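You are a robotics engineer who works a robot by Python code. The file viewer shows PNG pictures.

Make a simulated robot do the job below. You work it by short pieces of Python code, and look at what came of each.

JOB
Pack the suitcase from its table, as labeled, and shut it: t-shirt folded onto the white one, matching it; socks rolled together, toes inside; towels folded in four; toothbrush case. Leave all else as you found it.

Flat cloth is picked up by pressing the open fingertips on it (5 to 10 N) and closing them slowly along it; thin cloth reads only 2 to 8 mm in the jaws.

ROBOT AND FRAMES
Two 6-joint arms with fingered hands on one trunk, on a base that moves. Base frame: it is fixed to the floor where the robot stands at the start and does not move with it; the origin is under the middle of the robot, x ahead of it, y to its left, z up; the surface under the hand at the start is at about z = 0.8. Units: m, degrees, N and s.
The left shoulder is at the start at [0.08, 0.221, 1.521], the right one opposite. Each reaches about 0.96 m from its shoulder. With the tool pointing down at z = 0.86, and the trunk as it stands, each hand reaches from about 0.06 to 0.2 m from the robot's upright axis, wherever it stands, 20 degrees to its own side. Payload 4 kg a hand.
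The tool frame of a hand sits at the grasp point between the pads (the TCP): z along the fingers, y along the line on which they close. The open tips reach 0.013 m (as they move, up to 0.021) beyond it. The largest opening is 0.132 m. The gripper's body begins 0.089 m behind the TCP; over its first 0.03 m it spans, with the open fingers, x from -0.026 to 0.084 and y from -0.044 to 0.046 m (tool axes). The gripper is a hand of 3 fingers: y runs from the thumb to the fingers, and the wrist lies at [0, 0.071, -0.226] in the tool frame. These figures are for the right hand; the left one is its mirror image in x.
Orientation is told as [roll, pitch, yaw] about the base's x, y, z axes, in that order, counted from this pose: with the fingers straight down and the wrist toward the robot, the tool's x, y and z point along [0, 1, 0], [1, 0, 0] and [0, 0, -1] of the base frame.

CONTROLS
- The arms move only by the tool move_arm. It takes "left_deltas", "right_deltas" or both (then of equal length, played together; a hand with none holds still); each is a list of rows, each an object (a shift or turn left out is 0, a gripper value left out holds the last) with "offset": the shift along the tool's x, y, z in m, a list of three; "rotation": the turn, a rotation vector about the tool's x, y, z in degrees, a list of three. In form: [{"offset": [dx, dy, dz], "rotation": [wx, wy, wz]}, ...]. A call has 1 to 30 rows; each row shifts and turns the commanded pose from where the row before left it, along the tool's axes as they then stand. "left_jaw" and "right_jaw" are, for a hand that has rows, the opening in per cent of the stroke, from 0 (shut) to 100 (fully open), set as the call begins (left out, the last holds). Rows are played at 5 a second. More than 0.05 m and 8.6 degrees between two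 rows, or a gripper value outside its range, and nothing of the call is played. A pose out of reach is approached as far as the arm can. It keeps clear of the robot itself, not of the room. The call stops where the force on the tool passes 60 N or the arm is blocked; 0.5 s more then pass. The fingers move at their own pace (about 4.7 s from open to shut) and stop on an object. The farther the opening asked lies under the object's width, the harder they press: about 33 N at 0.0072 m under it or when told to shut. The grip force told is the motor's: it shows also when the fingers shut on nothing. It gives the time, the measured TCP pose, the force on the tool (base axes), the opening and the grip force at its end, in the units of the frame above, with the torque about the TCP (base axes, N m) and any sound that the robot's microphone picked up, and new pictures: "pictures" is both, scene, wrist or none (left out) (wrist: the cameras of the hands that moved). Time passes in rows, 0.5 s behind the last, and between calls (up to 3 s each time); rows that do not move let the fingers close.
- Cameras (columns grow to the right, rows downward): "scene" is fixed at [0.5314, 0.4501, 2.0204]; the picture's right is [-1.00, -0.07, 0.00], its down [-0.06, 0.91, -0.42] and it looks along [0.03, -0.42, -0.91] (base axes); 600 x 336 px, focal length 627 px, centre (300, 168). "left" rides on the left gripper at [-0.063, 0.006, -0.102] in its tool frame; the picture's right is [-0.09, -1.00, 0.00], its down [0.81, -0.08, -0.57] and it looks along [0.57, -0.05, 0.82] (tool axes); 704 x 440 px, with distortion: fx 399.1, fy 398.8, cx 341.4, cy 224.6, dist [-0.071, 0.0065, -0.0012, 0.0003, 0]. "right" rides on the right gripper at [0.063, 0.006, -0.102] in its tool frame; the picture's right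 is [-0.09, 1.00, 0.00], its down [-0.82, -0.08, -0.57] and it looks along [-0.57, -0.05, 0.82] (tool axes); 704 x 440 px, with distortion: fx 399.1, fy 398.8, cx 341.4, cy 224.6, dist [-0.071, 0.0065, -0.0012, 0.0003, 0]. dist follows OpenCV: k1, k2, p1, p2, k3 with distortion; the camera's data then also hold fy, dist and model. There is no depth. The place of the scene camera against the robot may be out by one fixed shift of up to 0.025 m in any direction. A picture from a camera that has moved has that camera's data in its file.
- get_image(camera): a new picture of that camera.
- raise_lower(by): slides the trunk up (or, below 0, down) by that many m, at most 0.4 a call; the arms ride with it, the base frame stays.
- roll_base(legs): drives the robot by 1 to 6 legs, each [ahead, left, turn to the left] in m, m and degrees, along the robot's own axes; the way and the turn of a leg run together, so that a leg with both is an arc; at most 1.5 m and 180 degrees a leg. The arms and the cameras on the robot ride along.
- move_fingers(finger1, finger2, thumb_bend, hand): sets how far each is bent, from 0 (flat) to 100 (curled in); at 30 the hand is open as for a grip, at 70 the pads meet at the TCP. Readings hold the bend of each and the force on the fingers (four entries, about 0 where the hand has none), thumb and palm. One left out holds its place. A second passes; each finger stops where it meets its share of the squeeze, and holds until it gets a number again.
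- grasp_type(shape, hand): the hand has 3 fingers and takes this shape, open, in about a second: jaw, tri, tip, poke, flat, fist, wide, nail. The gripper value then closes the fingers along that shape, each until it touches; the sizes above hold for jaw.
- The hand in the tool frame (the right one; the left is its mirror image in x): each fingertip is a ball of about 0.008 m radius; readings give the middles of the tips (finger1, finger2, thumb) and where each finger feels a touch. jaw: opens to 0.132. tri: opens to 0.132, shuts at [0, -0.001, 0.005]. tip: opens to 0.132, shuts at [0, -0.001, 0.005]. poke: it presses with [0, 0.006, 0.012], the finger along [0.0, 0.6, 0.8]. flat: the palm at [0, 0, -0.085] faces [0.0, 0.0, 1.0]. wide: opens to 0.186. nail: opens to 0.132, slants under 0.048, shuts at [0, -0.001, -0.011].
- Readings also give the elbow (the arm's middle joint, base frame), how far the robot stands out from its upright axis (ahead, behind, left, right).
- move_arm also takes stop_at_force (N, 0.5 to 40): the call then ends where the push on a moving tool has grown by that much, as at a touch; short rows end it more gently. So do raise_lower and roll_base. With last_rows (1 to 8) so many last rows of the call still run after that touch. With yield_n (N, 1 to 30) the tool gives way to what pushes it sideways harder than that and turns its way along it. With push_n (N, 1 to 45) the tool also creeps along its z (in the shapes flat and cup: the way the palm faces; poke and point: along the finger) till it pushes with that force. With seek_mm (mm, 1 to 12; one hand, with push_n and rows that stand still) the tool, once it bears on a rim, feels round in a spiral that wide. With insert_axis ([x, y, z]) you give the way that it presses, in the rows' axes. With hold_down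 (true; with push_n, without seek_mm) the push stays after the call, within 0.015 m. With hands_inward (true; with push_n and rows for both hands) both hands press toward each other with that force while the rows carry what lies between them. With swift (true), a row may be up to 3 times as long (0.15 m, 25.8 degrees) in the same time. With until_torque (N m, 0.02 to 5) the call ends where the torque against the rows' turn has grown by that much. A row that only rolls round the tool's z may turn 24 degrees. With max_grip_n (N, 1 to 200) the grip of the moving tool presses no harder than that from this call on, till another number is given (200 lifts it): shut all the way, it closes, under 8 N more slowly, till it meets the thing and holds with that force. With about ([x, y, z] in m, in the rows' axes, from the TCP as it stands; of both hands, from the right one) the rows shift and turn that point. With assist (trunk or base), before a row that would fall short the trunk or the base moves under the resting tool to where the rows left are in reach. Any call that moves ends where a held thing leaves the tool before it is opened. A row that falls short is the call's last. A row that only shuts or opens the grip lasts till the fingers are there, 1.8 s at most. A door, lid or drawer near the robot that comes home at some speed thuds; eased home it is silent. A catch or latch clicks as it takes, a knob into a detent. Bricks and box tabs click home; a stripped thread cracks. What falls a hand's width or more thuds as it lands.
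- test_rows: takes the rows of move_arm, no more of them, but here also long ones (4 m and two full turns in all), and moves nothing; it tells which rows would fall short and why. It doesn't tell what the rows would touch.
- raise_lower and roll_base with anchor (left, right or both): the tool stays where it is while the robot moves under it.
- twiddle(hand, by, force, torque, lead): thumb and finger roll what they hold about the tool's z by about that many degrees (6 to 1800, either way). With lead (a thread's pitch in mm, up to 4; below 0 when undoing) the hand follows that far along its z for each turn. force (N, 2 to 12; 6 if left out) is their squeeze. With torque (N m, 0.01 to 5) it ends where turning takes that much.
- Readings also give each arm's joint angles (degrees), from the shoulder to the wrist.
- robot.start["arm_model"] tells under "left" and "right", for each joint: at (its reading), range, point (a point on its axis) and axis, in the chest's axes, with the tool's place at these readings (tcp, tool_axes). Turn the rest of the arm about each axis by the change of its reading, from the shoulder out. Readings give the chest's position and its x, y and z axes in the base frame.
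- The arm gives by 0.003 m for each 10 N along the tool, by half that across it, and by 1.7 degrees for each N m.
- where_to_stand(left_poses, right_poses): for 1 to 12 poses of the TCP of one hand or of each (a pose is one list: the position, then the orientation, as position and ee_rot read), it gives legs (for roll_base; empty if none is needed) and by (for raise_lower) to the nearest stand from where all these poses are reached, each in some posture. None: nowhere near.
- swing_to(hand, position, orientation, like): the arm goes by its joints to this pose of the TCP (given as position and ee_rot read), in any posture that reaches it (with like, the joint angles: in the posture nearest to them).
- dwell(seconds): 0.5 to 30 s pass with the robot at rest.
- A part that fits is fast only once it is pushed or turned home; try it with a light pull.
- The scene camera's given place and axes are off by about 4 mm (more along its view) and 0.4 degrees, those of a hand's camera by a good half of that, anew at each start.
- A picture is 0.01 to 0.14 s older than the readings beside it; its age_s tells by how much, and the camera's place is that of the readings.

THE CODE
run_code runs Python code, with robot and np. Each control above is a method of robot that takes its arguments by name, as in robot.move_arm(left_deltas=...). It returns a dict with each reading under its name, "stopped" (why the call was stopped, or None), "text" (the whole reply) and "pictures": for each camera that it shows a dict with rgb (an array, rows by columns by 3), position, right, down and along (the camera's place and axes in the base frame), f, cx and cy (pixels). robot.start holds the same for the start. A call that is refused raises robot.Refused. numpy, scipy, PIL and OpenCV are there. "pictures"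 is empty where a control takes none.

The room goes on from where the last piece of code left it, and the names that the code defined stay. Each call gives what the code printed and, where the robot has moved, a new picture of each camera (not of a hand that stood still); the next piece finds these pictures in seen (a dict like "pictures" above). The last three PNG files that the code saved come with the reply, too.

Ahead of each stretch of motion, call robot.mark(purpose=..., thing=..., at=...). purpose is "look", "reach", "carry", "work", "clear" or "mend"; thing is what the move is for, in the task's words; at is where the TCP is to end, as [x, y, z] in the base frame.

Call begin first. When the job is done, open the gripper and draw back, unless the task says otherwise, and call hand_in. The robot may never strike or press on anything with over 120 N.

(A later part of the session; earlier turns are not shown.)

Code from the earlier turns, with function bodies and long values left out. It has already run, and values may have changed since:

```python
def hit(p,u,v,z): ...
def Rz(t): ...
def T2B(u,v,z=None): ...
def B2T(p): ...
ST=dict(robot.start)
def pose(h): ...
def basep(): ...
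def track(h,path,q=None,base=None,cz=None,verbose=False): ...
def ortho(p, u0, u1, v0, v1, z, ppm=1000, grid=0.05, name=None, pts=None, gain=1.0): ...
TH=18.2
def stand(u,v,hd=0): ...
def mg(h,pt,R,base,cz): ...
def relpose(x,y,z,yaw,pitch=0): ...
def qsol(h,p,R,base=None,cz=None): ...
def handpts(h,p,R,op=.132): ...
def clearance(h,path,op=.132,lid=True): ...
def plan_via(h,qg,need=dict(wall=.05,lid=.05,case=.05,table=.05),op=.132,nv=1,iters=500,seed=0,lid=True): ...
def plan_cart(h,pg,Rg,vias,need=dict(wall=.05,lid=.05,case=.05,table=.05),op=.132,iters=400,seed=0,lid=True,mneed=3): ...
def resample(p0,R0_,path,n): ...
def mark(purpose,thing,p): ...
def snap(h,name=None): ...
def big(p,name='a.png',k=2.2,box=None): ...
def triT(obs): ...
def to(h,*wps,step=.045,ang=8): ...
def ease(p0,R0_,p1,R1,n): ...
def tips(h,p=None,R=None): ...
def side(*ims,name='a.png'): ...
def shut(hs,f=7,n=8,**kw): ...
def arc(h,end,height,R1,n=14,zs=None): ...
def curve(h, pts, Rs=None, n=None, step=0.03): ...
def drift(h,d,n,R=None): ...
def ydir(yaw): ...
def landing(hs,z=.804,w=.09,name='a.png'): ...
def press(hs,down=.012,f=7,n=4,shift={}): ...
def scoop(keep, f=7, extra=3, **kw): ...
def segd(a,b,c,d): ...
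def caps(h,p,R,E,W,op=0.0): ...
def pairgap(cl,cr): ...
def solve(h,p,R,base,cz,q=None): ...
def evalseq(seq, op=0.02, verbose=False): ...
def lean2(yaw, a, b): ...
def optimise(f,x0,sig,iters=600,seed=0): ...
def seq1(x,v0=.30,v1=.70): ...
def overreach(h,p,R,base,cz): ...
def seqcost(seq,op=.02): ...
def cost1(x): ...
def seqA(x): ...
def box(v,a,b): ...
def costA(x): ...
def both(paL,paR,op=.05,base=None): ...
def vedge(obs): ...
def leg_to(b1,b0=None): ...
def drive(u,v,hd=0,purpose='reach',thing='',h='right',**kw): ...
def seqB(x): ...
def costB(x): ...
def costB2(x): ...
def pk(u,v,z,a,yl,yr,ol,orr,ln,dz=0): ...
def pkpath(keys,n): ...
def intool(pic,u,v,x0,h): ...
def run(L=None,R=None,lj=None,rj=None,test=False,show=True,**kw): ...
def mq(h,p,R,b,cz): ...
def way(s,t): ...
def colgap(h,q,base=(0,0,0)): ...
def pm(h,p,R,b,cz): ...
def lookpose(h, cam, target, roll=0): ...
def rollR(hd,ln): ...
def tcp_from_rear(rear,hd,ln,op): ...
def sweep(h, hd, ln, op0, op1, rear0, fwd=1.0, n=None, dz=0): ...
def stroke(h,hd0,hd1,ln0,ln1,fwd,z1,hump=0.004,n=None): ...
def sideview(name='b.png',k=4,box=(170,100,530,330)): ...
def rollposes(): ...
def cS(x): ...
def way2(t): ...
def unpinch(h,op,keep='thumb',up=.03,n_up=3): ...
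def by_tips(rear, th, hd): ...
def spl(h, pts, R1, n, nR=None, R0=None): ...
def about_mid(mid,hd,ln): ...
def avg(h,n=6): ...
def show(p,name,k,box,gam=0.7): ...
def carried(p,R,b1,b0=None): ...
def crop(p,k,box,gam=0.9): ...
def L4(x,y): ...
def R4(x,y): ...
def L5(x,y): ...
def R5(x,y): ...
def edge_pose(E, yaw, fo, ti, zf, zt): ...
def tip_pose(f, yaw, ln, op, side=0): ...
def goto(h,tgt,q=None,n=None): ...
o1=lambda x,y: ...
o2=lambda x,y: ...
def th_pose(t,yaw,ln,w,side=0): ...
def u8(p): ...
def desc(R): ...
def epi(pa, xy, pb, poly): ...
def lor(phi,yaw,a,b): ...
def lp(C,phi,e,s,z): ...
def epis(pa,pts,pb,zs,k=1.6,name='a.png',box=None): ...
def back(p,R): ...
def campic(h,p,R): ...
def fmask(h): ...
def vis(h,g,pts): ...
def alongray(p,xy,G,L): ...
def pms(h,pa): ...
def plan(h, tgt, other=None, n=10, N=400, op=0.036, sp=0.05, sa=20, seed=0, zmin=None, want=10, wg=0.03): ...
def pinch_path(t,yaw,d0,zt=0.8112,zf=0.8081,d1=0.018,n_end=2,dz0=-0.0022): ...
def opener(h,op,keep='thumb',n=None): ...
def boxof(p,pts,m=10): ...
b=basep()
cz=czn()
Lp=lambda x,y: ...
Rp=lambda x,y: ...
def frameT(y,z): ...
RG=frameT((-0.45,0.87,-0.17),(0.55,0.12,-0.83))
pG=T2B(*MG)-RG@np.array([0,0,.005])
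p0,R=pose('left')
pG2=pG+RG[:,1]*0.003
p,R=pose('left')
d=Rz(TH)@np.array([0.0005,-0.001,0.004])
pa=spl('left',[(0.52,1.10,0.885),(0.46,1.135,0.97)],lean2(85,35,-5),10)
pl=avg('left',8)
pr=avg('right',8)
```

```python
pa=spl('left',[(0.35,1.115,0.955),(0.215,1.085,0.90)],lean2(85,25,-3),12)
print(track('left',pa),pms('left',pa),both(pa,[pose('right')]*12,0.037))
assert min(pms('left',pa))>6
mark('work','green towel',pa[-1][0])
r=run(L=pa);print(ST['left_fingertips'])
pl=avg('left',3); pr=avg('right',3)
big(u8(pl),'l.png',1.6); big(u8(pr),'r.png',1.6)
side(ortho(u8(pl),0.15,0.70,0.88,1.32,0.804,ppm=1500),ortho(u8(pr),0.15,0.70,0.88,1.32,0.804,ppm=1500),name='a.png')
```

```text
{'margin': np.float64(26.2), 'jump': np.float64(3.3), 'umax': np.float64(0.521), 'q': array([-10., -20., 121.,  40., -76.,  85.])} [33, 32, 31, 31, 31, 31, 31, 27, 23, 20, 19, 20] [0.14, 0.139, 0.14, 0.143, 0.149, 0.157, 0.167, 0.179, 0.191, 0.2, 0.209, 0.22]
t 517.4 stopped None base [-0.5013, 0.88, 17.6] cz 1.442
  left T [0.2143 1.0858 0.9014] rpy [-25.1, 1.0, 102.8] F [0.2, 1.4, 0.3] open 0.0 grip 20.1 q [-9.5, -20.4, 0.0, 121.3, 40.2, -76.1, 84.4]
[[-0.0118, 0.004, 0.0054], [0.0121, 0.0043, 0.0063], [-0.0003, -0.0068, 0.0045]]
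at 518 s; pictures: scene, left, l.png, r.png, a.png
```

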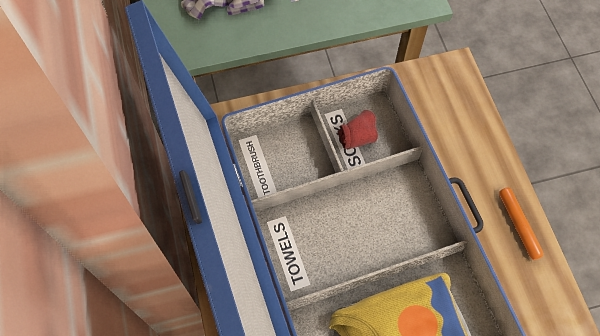

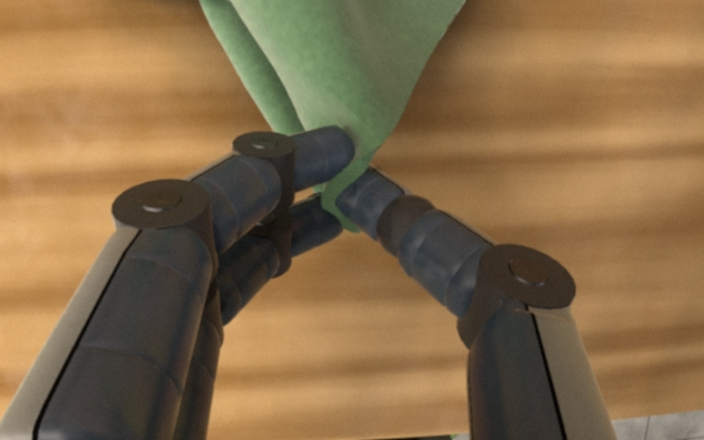

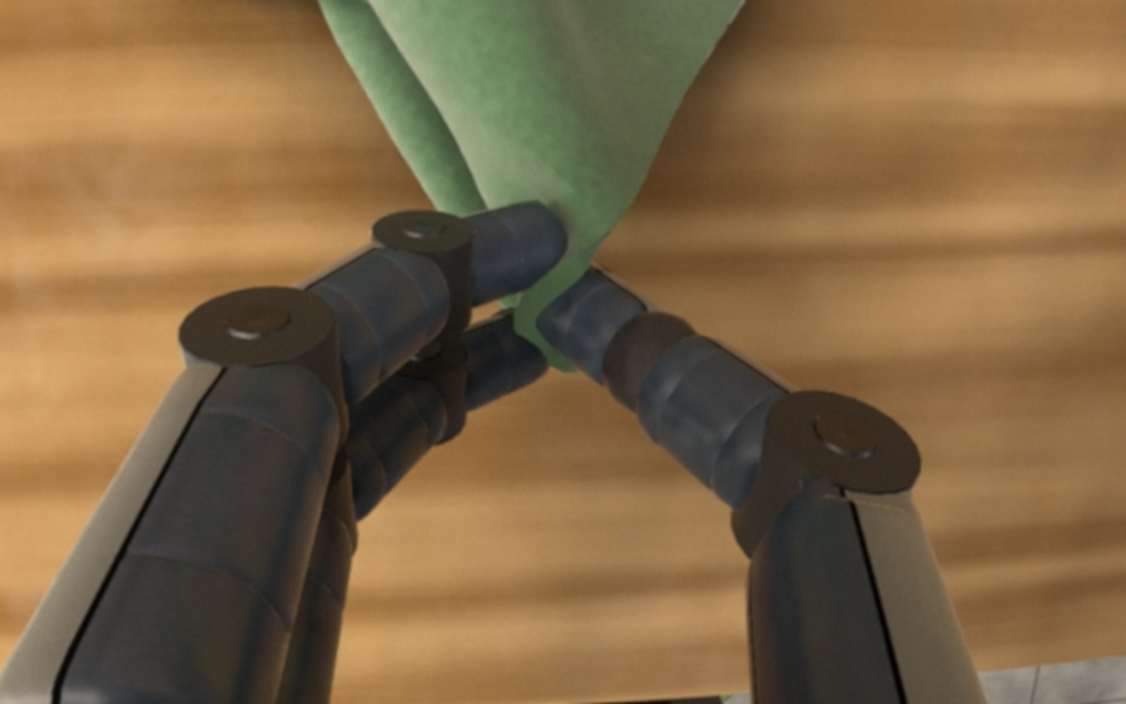

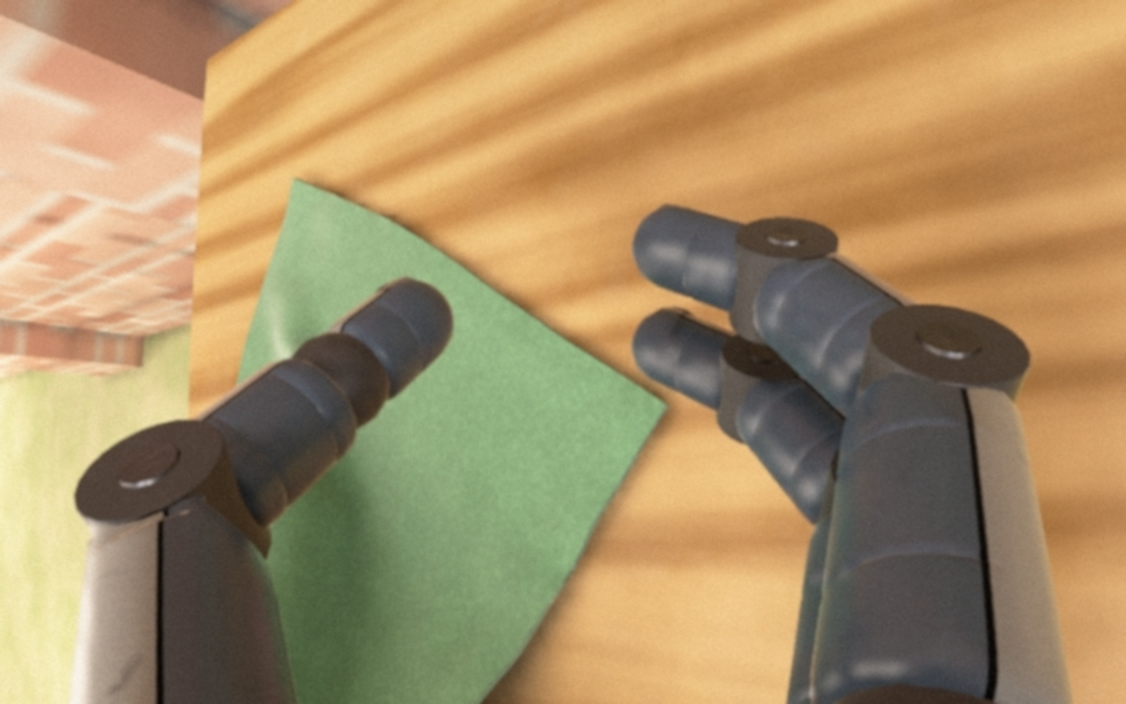

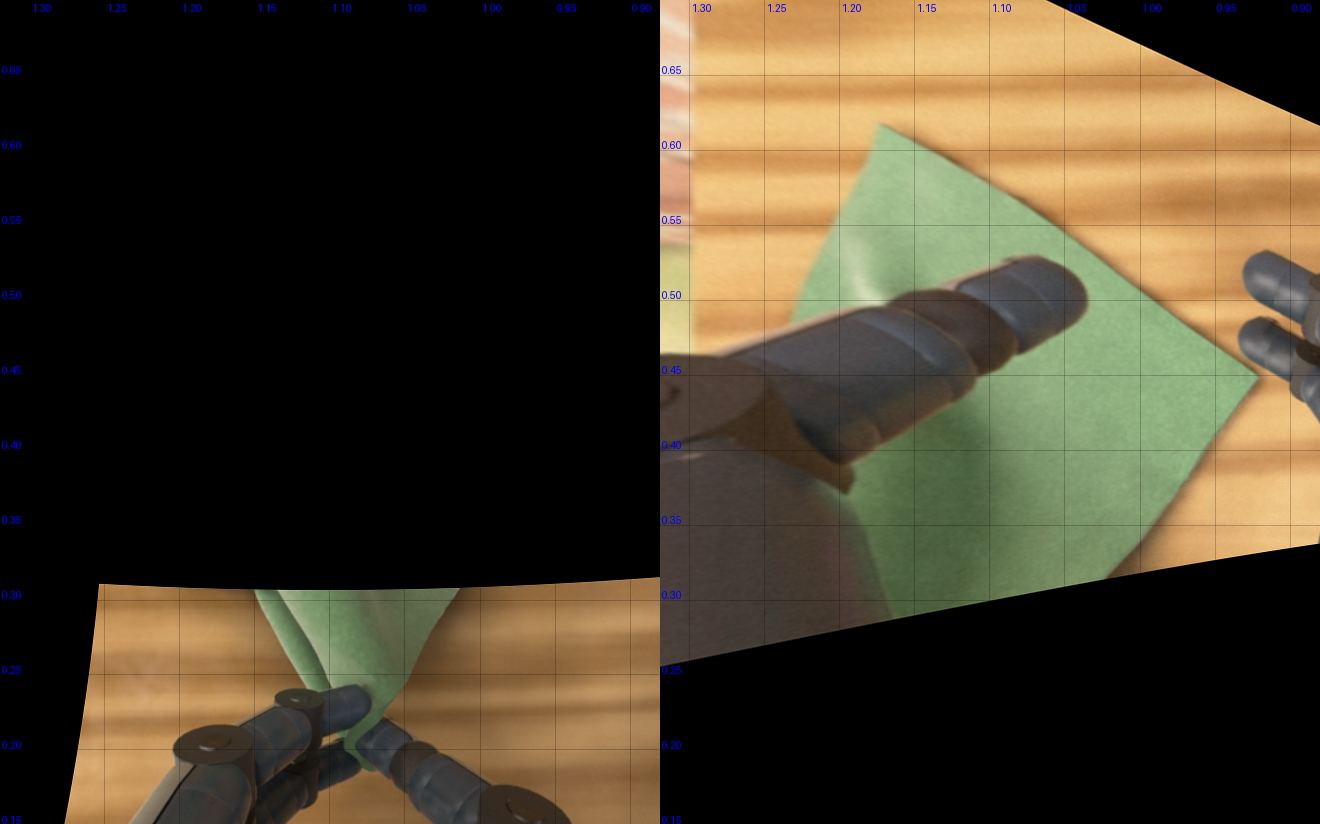

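```python
pr=avg('right',6)
H_=lambda p_,x,y,z=0.805:B2T(hit(p_,x/1.6,y/1.6,z))[:2]
G3=H_(pr,667,406);G4=H_(pr,295,180);a1=H_(pr,590,352);a2=H_(pr,610,492)
ang=lambda d:np.degrees(np.arctan2(d[1],d[0]))
print(G3,G4,np.linalg.norm(G4-G3),ang(a1-G3),ang(a2-G3))
def corner_pleat(C,along,inward,gap=0.052,e1=0.015,e2=0.022):
    # closing line runs along the hem (direction along), e2 inside it; the two fingers stand e1 from the side hem
    f=np.array(C)+ydir(along)*e1+ydir(inward)*e2;t=f+ydir(along)*gap
    return by_tips([*f,0.8135],[*t,0.8125],along)
gR=corner_pleat(G3,ang(a1-G3),ang(a1-G3)+90)
print(B2T(gR[0]),pm('right',*gR,b,cz))
q=B2T(gR[0])
pa=spl('right',[q+[-0.002,-0.012,0.05],q+[0,0,0.003]],gR[1],12,nR=9)
print(track('right',pa),pms('right',pa),both([pose('left')]*12,pa,0.037))
```

```text
[0.448  0.9202] [0.6147 1.1697] 0.30004876132618163 52.654096276817384 140.9286833641723
[0.4555 0.9662 0.818 ] 17.75427840203436
{'margin': np.float64(37.1), 'jump': np.float64(9.6), 'umax': np.float64(0.535), 'q': array([-15.,  31.,  49.,  29., -52., 130.])} [45, 46, 47, 48, 50, 52, 50, 41, 29, 26, 22, 18] [0.21, 0.198, 0.187, 0.179, 0.174, 0.172, 0.164, 0.159, 0.157, 0.155, 0.153, 0.151]
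at 518 s; pictures: none, as the robot has not moved
```

```python
mark('reach','green towel',gR[0])
r=run(R=pa)
r=press(['right'],down=0.004,f=7,n=3);print(tips('right'))
pr=avg('right',3);big(u8(pr),'r.png',1.6)
```

```text
t 520.5 stopped None base [-0.5013, 0.88, 17.6] cz 1.442
  right T [0.4549 0.9666 0.8215] rpy [0.1, -1.0, -109.1] F [0.0, 0.7, 0.5] open 0.0366 grip 0.1 q [-15.5, 30.1, 0.0, 51.6, 28.8, -52.7, 130.5]
t 521.7 stopped None base [-0.5013, 0.8799, 17.6] cz 1.442
  right T [0.4561 0.9673 0.8168] rpy [0.1, -1.0, -109.1] F [-2.0, -0.5, 7.8] open 0.0357 grip 0.0 q [-15.5, 31.0, 0.0, 49.2, 29.4, -51.3, 129.6]
[[0.4489 0.9382 0.8122]
 [0.4306 0.9532 0.8122]
 [0.4714 0.9879 0.8121]]
at 522 s; pictures: scene, right, r.png
```

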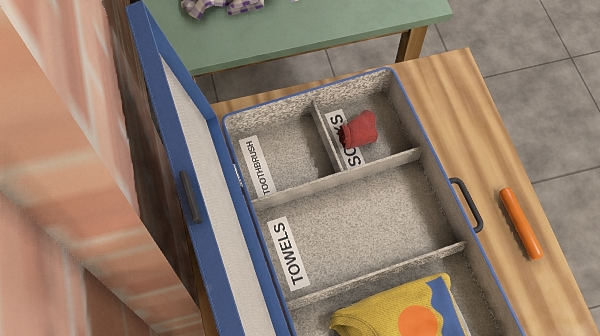

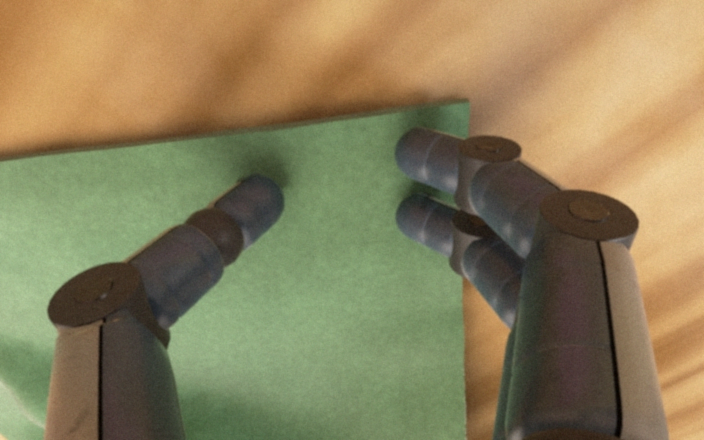

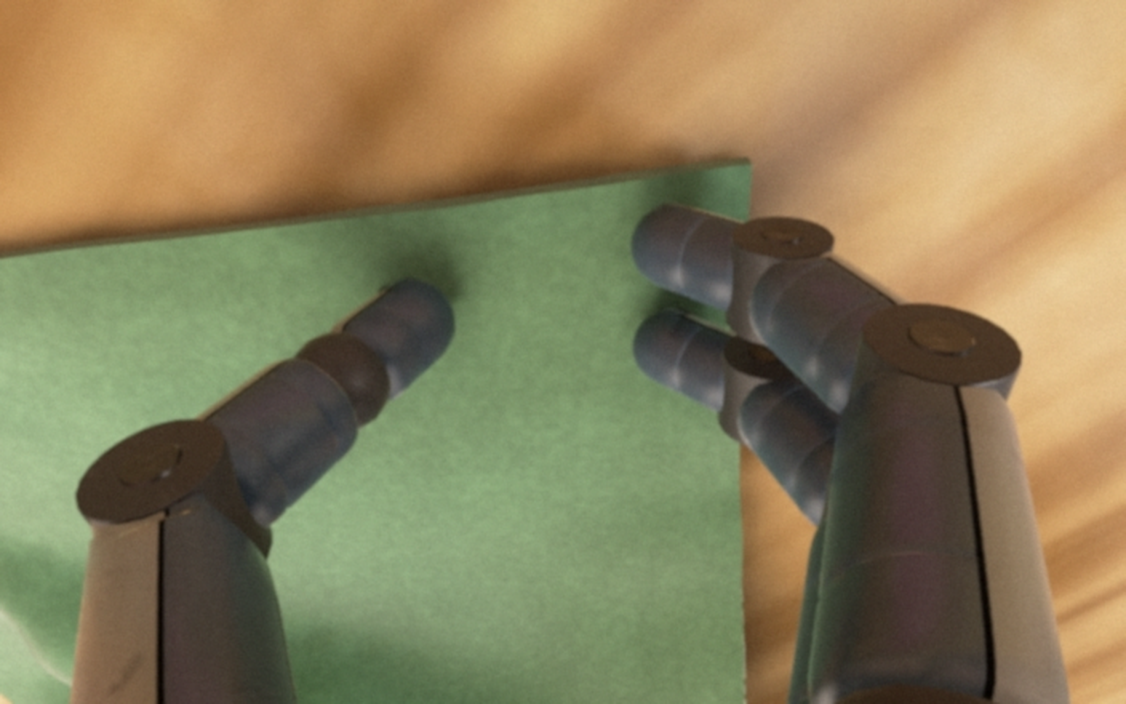

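```python
mark('reach','green towel',pose('right')[0])
r=scoop({'right':'thumb'},f=7,extra=2)
pr=avg('right',3);big(u8(pr),'r.png',1.3)
paR=spl('right',[(0.43,0.965,0.826),(0.375,0.935,0.828)],lean2(-102,6,0),9)
paL=spl('left',[(0.185,1.03,0.925),(0.15,0.965,0.95)],lean2(85,20,-5),9)
print(pms('left',paL),pms('right',paR),both(paL,paR,0.0),[round(float(np.linalg.norm(a[0]-b_[0])),3) for a,b_ in zip(paL,paR)],np.linalg.norm(pose('left')[0]-pose('right')[0]))
```

```text
t 523.9 stopped None base [-0.5013, 0.88, 17.6] cz 1.4419
  right T [0.4669 0.9816 0.8174] rpy [0.2, -1.0, -109.0] F [0.3, -1.0, 5.3] open 0.0 grip 20.2 q [-16.6, 34.4, 0.0, 43.5, 29.8, -48.8, 129.3]
   [[0.012, 0.0104, 0.0059], [-0.0129, 0.0095, 0.0053], [0.0004, -0.0087, 0.0057]]
[22, 23, 22, 21, 20, 20, 19, 19, 18] [16, 21, 27, 32, 38, 44, 48, 46, 44] [0.134, 0.124, 0.115, 0.105, 0.093, 0.083, 0.072, 0.062, 0.052] [0.282, 0.278, 0.274, 0.271, 0.267, 0.265, 0.262, 0.26, 0.258] 0.2857866511928085
at 524 s; pictures: scene, right, r.png
```

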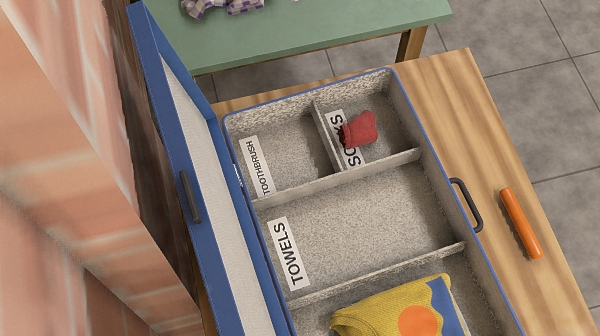

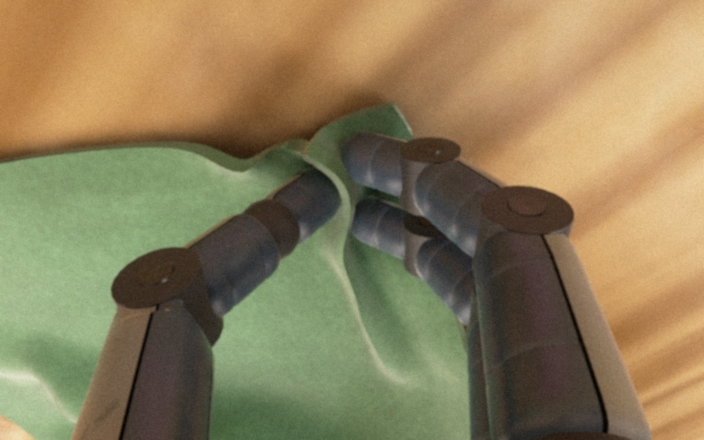

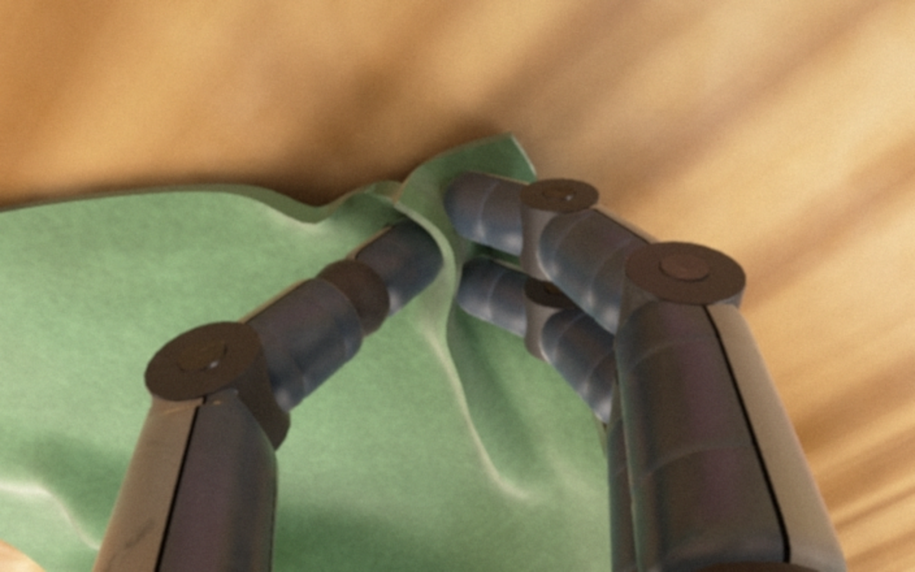

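```python
paR=spl('right',[(0.428,0.965,0.826),(0.378,0.935,0.828)],lean2(-102,6,0),9)
paL=spl('left',[(0.175,1.03,0.92),(0.135,0.96,0.945)],lean2(85,18,-5),9)
print(pms('left',paL),pms('right',paR),both(paL,paR,0.0),[round(float(np.linalg.norm(a[0]-b_[0])),3) for a,b_ in zip(paL,paR)])
assert min(pms('left',paL)+pms('right',paR))>6 and min(both(paL,paR,0.0))>0.03
mark('work','green towel',paR[-1][0])
r=run(L=paL,R=paR);print(ST['left_fingertips'],ST['right_fingertips'])
pl=avg('left',3); pr=avg('right',3)
big(u8(pl),'l.png',1.3); big(u8(pr),'r.png',1.6)
```

```text
[22, 23, 22, 21, 20, 20, 19, 19, 18] [16, 21, 27, 33, 38, 44, 48, 46, 44] [0.135, 0.126, 0.117, 0.107, 0.096, 0.085, 0.073, 0.061, 0.05] [0.283, 0.281, 0.279, 0.277, 0.275, 0.274, 0.272, 0.271, 0.271]
t 526.4 stopped None base [-0.5013, 0.88, 17.6] cz 1.442
  left T [0.1346 0.9591 0.9446] rpy [-18.5, 3.2, 102.7] F [0.0, 1.0, -0.8] open 0.0 grip 19.8 q [-40.3, -18.8, 0.0, 128.6, 26.2, -71.0, 119.1]
  right T [0.3767 0.9341 0.8263] rpy [5.7, 1.5, -83.8] F [0.4, 0.9, 0.6] open 0.0 grip 19.7 q [-12.0, 14.0, 0.0, 76.1, 37.7, -70.4, 104.8]
[[-0.0118, 0.004, 0.0054], [0.0121, 0.0043, 0.0063], [-0.0003, -0.0068, 0.0045]] [[0.0121, 0.0094, 0.006], [-0.0123, 0.0088, 0.0047], [0.0001, -0.0073, 0.0039]]
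at 527 s; pictures: scene, right, left, l.png, r.png
```

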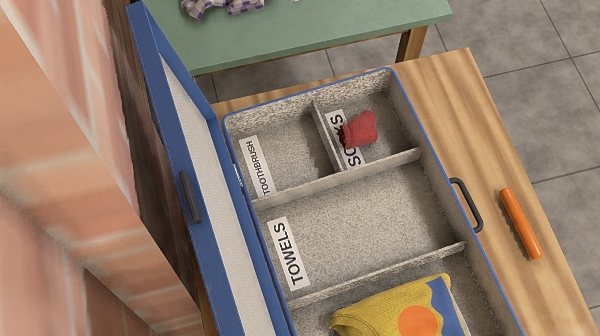

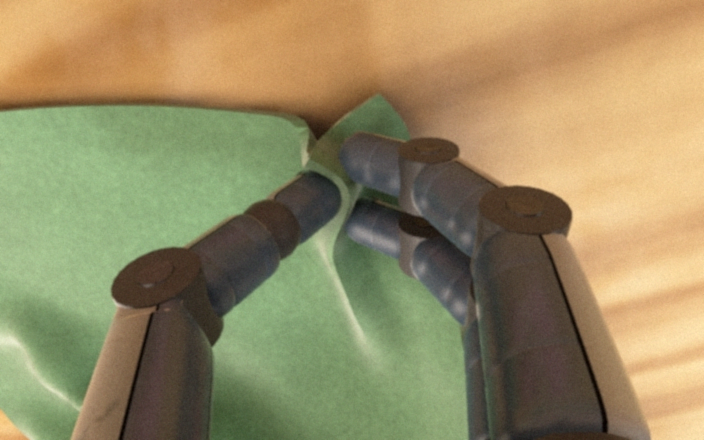

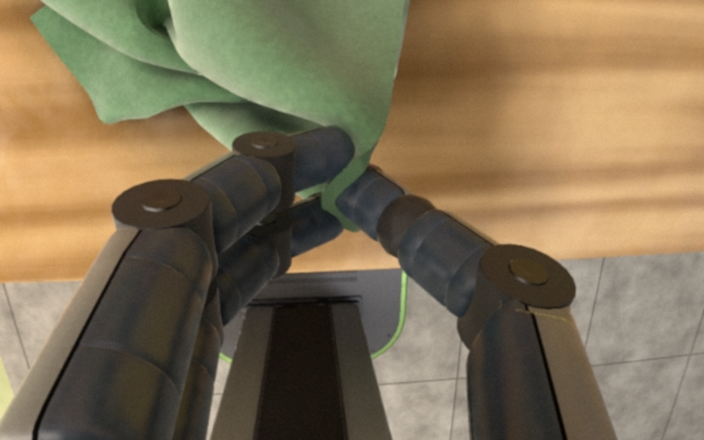

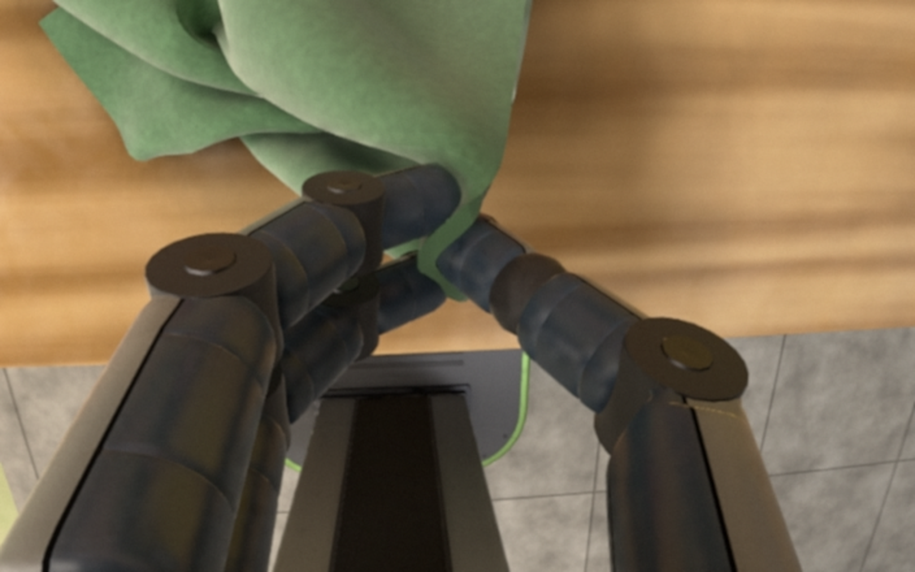

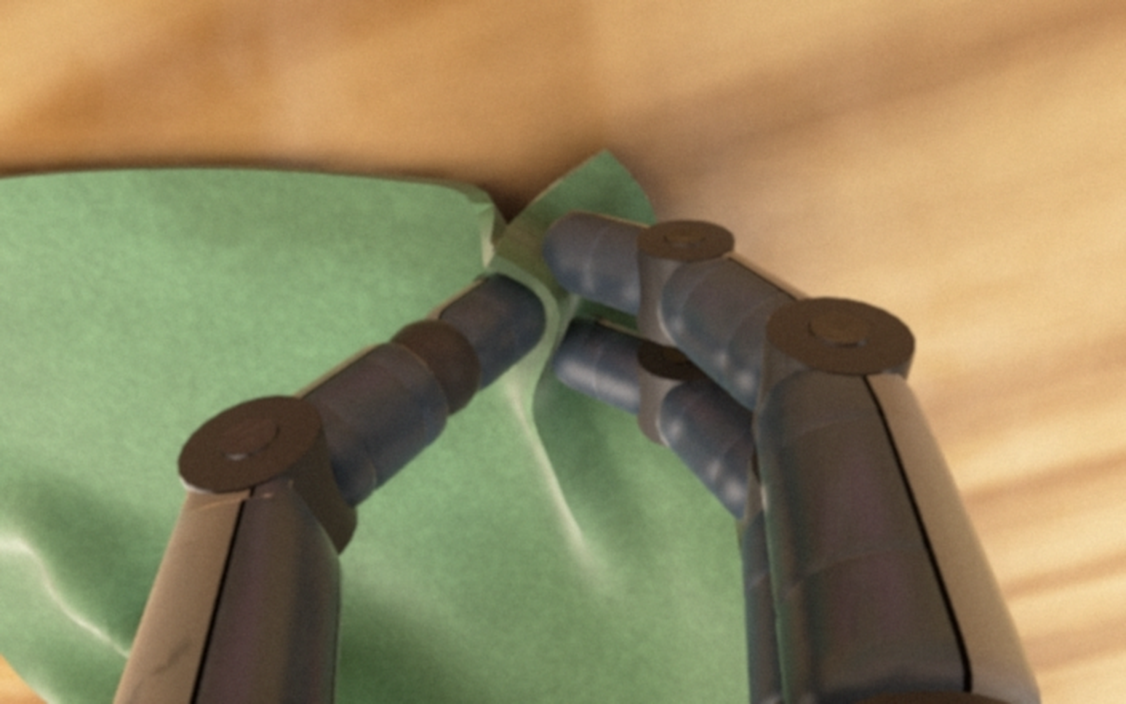

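```python
h1=H_(pr,300,170);h2=H_(pr,5,178);print(h1,h2,ang(h2-h1))
th=ang(h2-h1);G4e=h2+ydir(th)*(0.30-0.058-np.linalg.norm(h2-B2T(pose('right')[0])[:2]));print(G4e)
gL=corner_pleat(G4e,th+180,th+90);print(B2T(gL[0]),pm('left',*gL,b,cz))
q=B2T(gL[0])
p,R=pose('left')
pa=[(p+np.array([0,0,0.004*i]),R) for i in(1,2,3)]+spl('left',[(0.2,1.03,0.97),(0.32,1.11,0.95),q+[0,0,0.085]],lean2(th,14,0),12)
pa[3]=(pa[3][0]+[0,0,0.008],pa[3][1])
print(track('left',pa),pms('left',pa),min(both(pa,[pose('right')]*len(pa),0.037)))
```

```text
[0.4146 0.9762] [0.4342 1.0407] 73.14723182531056
[0.4692 1.1564]
[0.4362 1.1234 0.818 ] 9.047274337120864
{'margin': np.float64(13.5), 'jump': np.float64(9.1), 'umax': np.float64(0.516), 'q': array([ -2.,  23.,  77.,  38., -95.,  76.])} [18, 17, 17, 16, 17, 18, 19, 19, 16, 14, 13, 13, 15, 16, 19] 0.044
at 527 s; pictures: none, as the robot has not moved
```

```python
mark('reach','green towel',pa[-1][0])
r=run(L=pa,lj=27)
pl=avg('left',4); pr=avg('right',3)
big(u8(pl),'l.png',1.6)
ortho(u8(pl),0.25,0.55,0.98,1.28,0.805,ppm=2500,grid=0.02,name='a.png')
```

```text
t 531.5 stopped None base [-0.5013, 0.88, 17.6] cz 1.442
  left T [0.437  1.1231 0.9026] rpy [-13.3, -4.2, 91.9] F [0.1, 0.0, -0.5] open 0.0372 grip 0.2 q [-2.0, 22.0, 0.0, 77.6, 37.9, -95.7, 76.1]
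at 531 s; pictures: scene, left, l.png, a.png
```

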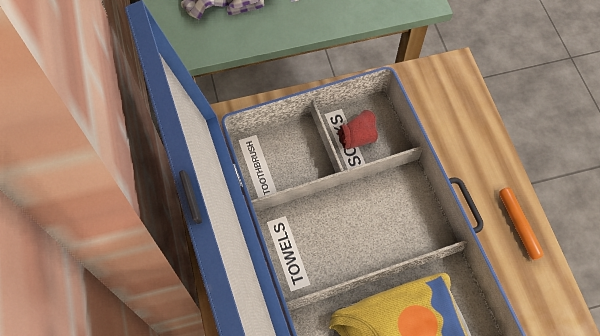

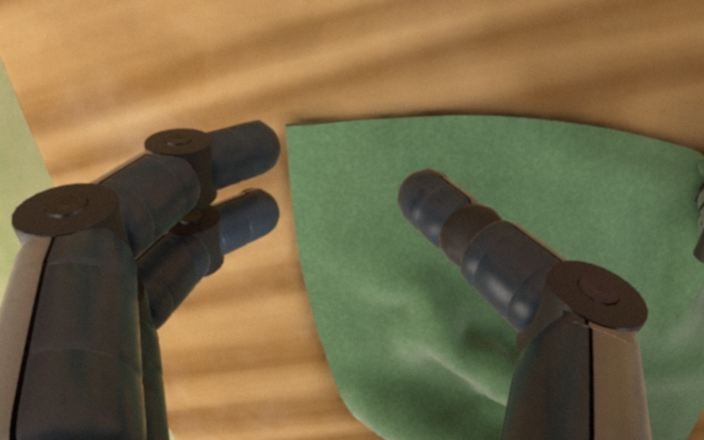

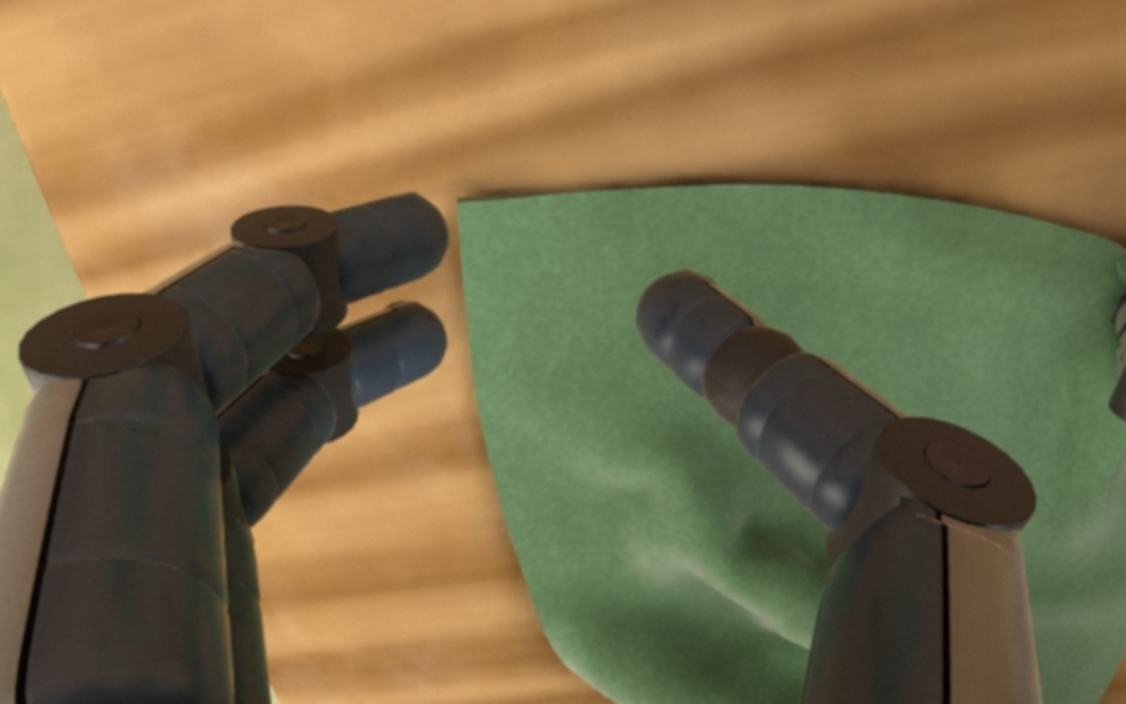

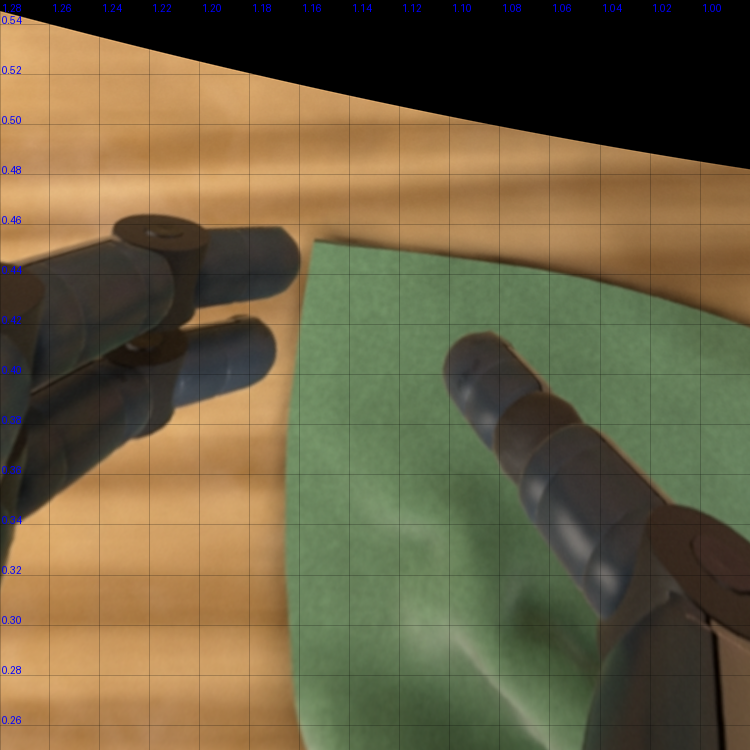

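```python
G4=H_(pl,458,200);a1=H_(pl,640,187);al=ang(a1-G4);print(G4,al)
gL=corner_pleat(G4,al,al-90);q=B2T(gL[0]);print(q,pm('left',*gL,b,cz))
pa=spl('left',[q+[0,0,0.003]],gL[1],7,nR=6)
print(pms('left',pa),min(both(pa,[pose('right')]*len(pa),0.037)))
mark('reach','green towel',gL[0])
r=run(L=pa)
r=press(['left'],down=0.004,f=7,n=3);print(tips('left'))
assert tips('left')[:,2].max()<0.8145
r=scoop({'left':'thumb'},f=7,extra=2)
pl=avg('left',3);big(u8(pl),'l.png',1.6)
```

```text
[0.4537 1.1538] -96.7963720462159
[0.427  1.1156 0.818 ] 19.030177712838142
[20, 21, 23, 24, 26, 23, 20] 0.054
t 533.3 stopped None base [-0.5013, 0.88, 17.6] cz 1.442
  left T [0.4275 1.1158 0.8207] rpy [-0.1, -1.0, 101.4] F [0.3, 0.0, 0.6] open 0.0372 grip 0.2 q [-2.6, 29.8, 0.0, 52.1, 39.0, -85.9, 81.8]
t 534.5 stopped None base [-0.5013, 0.88, 17.6] cz 1.4421
  left T [0.4281 1.1155 0.817 ] rpy [-0.2, -0.9, 101.3] F [-1.7, -0.4, 7.8] open 0.035 grip 0.1 q [-2.6, 30.3, 0.0, 50.4, 39.2, -85.0, 80.9]
[[0.4439 1.1401 0.8117]
 [0.4195 1.143  0.8118]
 [0.4255 1.0883 0.8128]]
t 537.0 stopped None base [-0.5013, 0.88, 17.5] cz 1.442
  left T [0.4268 1.0978 0.8171] rpy [-0.3, -1.0, 101.3] F [-0.2, 1.1, 5.3] open 0.0 grip 19.7 q [-4.5, 30.1, 0.0, 50.9, 39.2, -83.9, 82.5]
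   [[-0.0127, 0.0081, 0.0056], [0.0123, 0.0069, 0.0052], [-0.0001, -0.0094, 0.0038]]
at 537 s; pictures: scene, left, l.png
```

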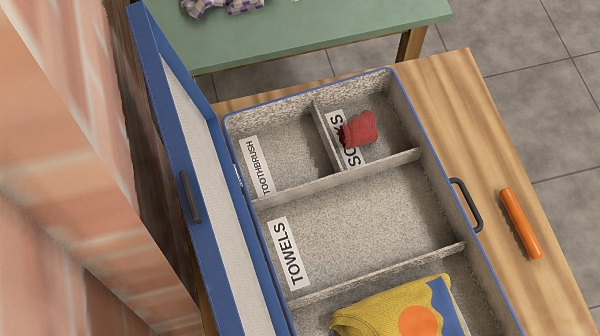

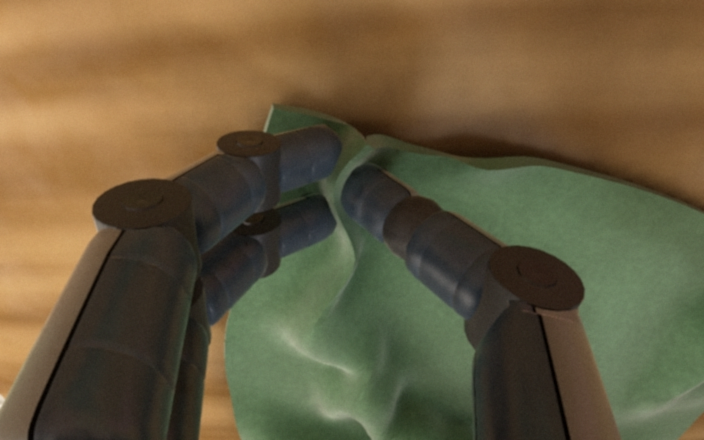

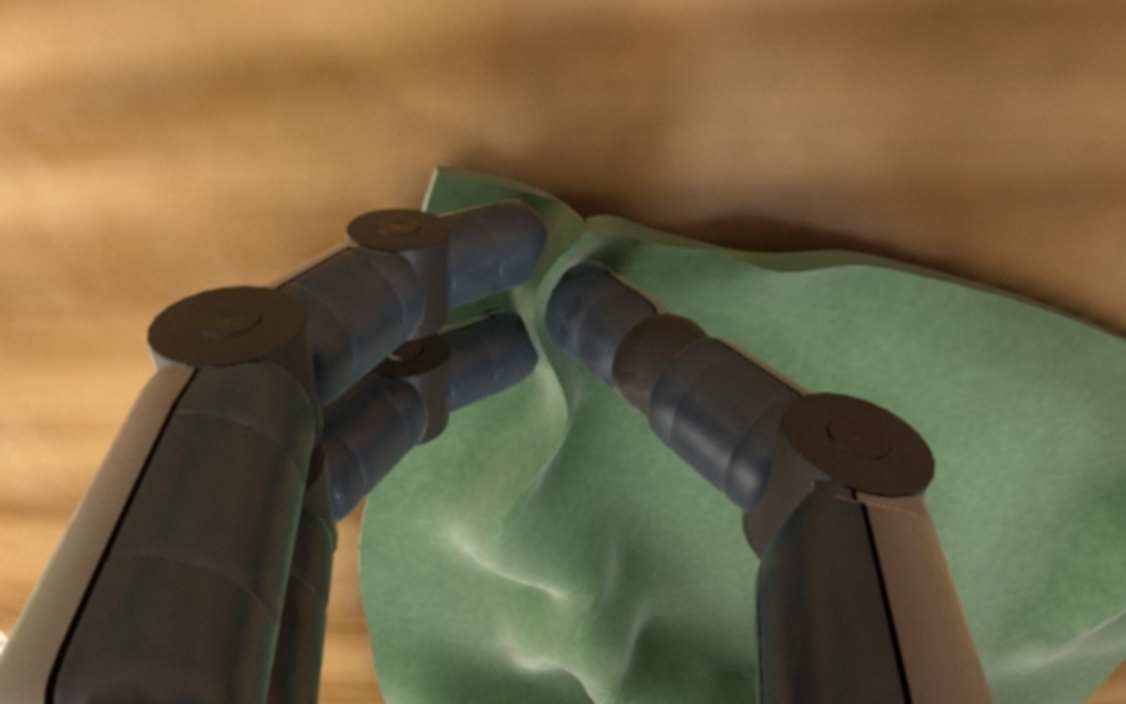

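```python
b=basep()
for czz in(1.442,1.48,1.52):
    print(czz)
    for u,z,aa in[(0.50,1.40,(45,60,75)),(0.50,1.33,(40,55,70)),(0.35,1.22,(25,40,55)),(0.21,1.08,(0,12,25)),(0.18,1.05,(0,12,25)),(0.32,0.95,(0,12,25)),(0.44,0.82,(0,10,20)),(0.47,0.82,(0,10,20))]:
        print('  ',u,z,[(a,int(pm('left',T2B(u,1.085,z),lean2(95,a,-5),b,czz)),int(pm('right',T2B(u,0.90,z),lean2(-95,a,5),b,czz))) for a in aa])
```

```text
1.442
   0.5 1.4 [(45, 11, 12), (60, 22, 23), (75, 23, 24)]
   0.5 1.33 [(40, 13, 14), (55, 25, 25), (70, 24, 25)]
   0.35 1.22 [(25, 2, 3), (40, 9, 10), (55, 4, 5)]
   0.21 1.08 [(0, 0, 0), (12, 6, 7), (25, 1, 2)]
   0.18 1.05 [(0, 3, 3), (12, 5, 6), (25, 0, 1)]
   0.32 0.95 [(0, 16, 16), (12, 25, 25), (25, 32, 33)]
   0.44 0.82 [(0, 17, 14), (10, 34, 31), (20, 46, 44)]
   0.47 0.82 [(0, 2, 0), (10, 19, 17), (20, 33, 30)]
1.48
   0.5 1.4 [(45, 14, 15), (60, 26, 27), (75, 23, 24)]
   0.5 1.33 [(40, 16, 17), (55, 29, 29), (70, 25, 27)]
   0.35 1.22 [(25, 7, 7), (40, 10, 11), (55, 7, 8)]
   0.21 1.08 [(0, 4, 4), (12, 10, 11), (25, 5, 6)]
   0.18 1.05 [(0, 8, 8), (12, 9, 10), (25, 5, 6)]
   0.32 0.95 [(0, 20, 21), (12, 29, 29), (25, 31, 32)]
   0.44 0.82 [(0, 3, 0), (10, 19, 17), (20, 31, 29)]
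   0.47 0.82 [(0, -38, -39), (10, 5, 3), (20, 18, 15)]
1.52
   0.5 1.4 [(45, 17, 18), (60, 27, 28), (75, 24, 25)]
   0.5 1.33 [(40, 20, 21), (55, 30, 31), (70, 27, 28)]
   0.35 1.22 [(25, 12, 12), (40, 13, 14), (55, 10, 11)]
   0.21 1.08 [(0, 9, 9), (12, 14, 15), (25, 10, 11)]
   0.18 1.05 [(0, 13, 13), (12, 14, 15), (25, 11, 11)]
   0.32 0.95 [(0, 25, 25), (12, 34, 34), (25, 31, 32)]
   0.44 0.82 [(0, -38, -40), (10, 3, 1), (20, 14, 12)]
   0.47 0.82 [(0, -45, -47), (10, -37, -39), (20, 1, 0)]
at 537 s; pictures: none, as the robot has not moved
```

```python
vc=1.0;hw=0.091
RsL=[lean2(90,10,0),lean2(94,32,-3),lean2(95,58,-5)];RsR=[lean2(-98,12,0),lean2(-96,32,3),lean2(-95,58,5)]
paL=curve('left',[(0.42,1.10,0.92),(0.44,vc+hw+0.003,1.12),(0.49,vc+hw,1.37)],RsL,n=20)
paR=curve('right',[(0.395,0.925,0.925),(0.44,vc-hw+0.003,1.12),(0.49,vc-hw,1.37)],RsR,n=20)
print(pms('left',paL),pms('right',paR),min(both(paL,paR,0.0)),[round(float(np.linalg.norm(a[0]-b_[0])),3) for a,b_ in zip(paL,paR)])
assert min(pms('left',paL)+pms('right',paR))>6 and min(both(paL,paR,0.0))>0.03
mark('carry','green towel',paL[-1][0])
r=run(L=paL,R=paR);print(ST['left_fingertips'],ST['right_fingertips'])
pl=snap('left'); pr=snap('right')
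big(u8(pl),'l.png',1.6); big(u8(pr),'r.png',1.6)
```

```text
[28, 27, 26, 25, 24, 23, 23, 22, 22, 22, 22, 22, 21, 21, 21, 21, 21, 21, 22, 22] [41, 38, 35, 32, 31, 30, 29, 28, 27, 26, 25, 25, 24, 24, 23, 23, 23, 23, 23, 23] 0.075 [0.173, 0.174, 0.176, 0.177, 0.179, 0.18, 0.181, 0.181, 0.182, 0.182, 0.182, 0.182, 0.182, 0.182, 0.182, 0.182, 0.182, 0.182, 0.182, 0.182]
t 541.8 stopped None base [-0.5013, 0.88, 17.6] cz 1.442
  left T [0.4904 1.0905 1.3675] rpy [-57.7, 8.6, 108.7] F [-0.4, 1.9, 0.4] open 0.0 grip 20.0 q [-4.4, 38.0, 0.0, 121.7, 39.3, -92.4, 105.0]
  right T [0.4915 0.91   1.3697] rpy [57.6, 8.4, -72.2] F [-0.5, 1.2, -0.1] open 0.0 grip 19.9 q [-7.8, 39.0, 0.0, 120.3, 37.0, -91.7, 105.4]
[[-0.0124, 0.0072, 0.0059], [0.0123, 0.0069, 0.0052], [0.0005, -0.0079, 0.0041]] [[0.0121, 0.0094, 0.006], [-0.0114, 0.0082, 0.0049], [0.0001, -0.0073, 0.0039]]
at 542 s; pictures: scene, right, left, l.png, r.png
```

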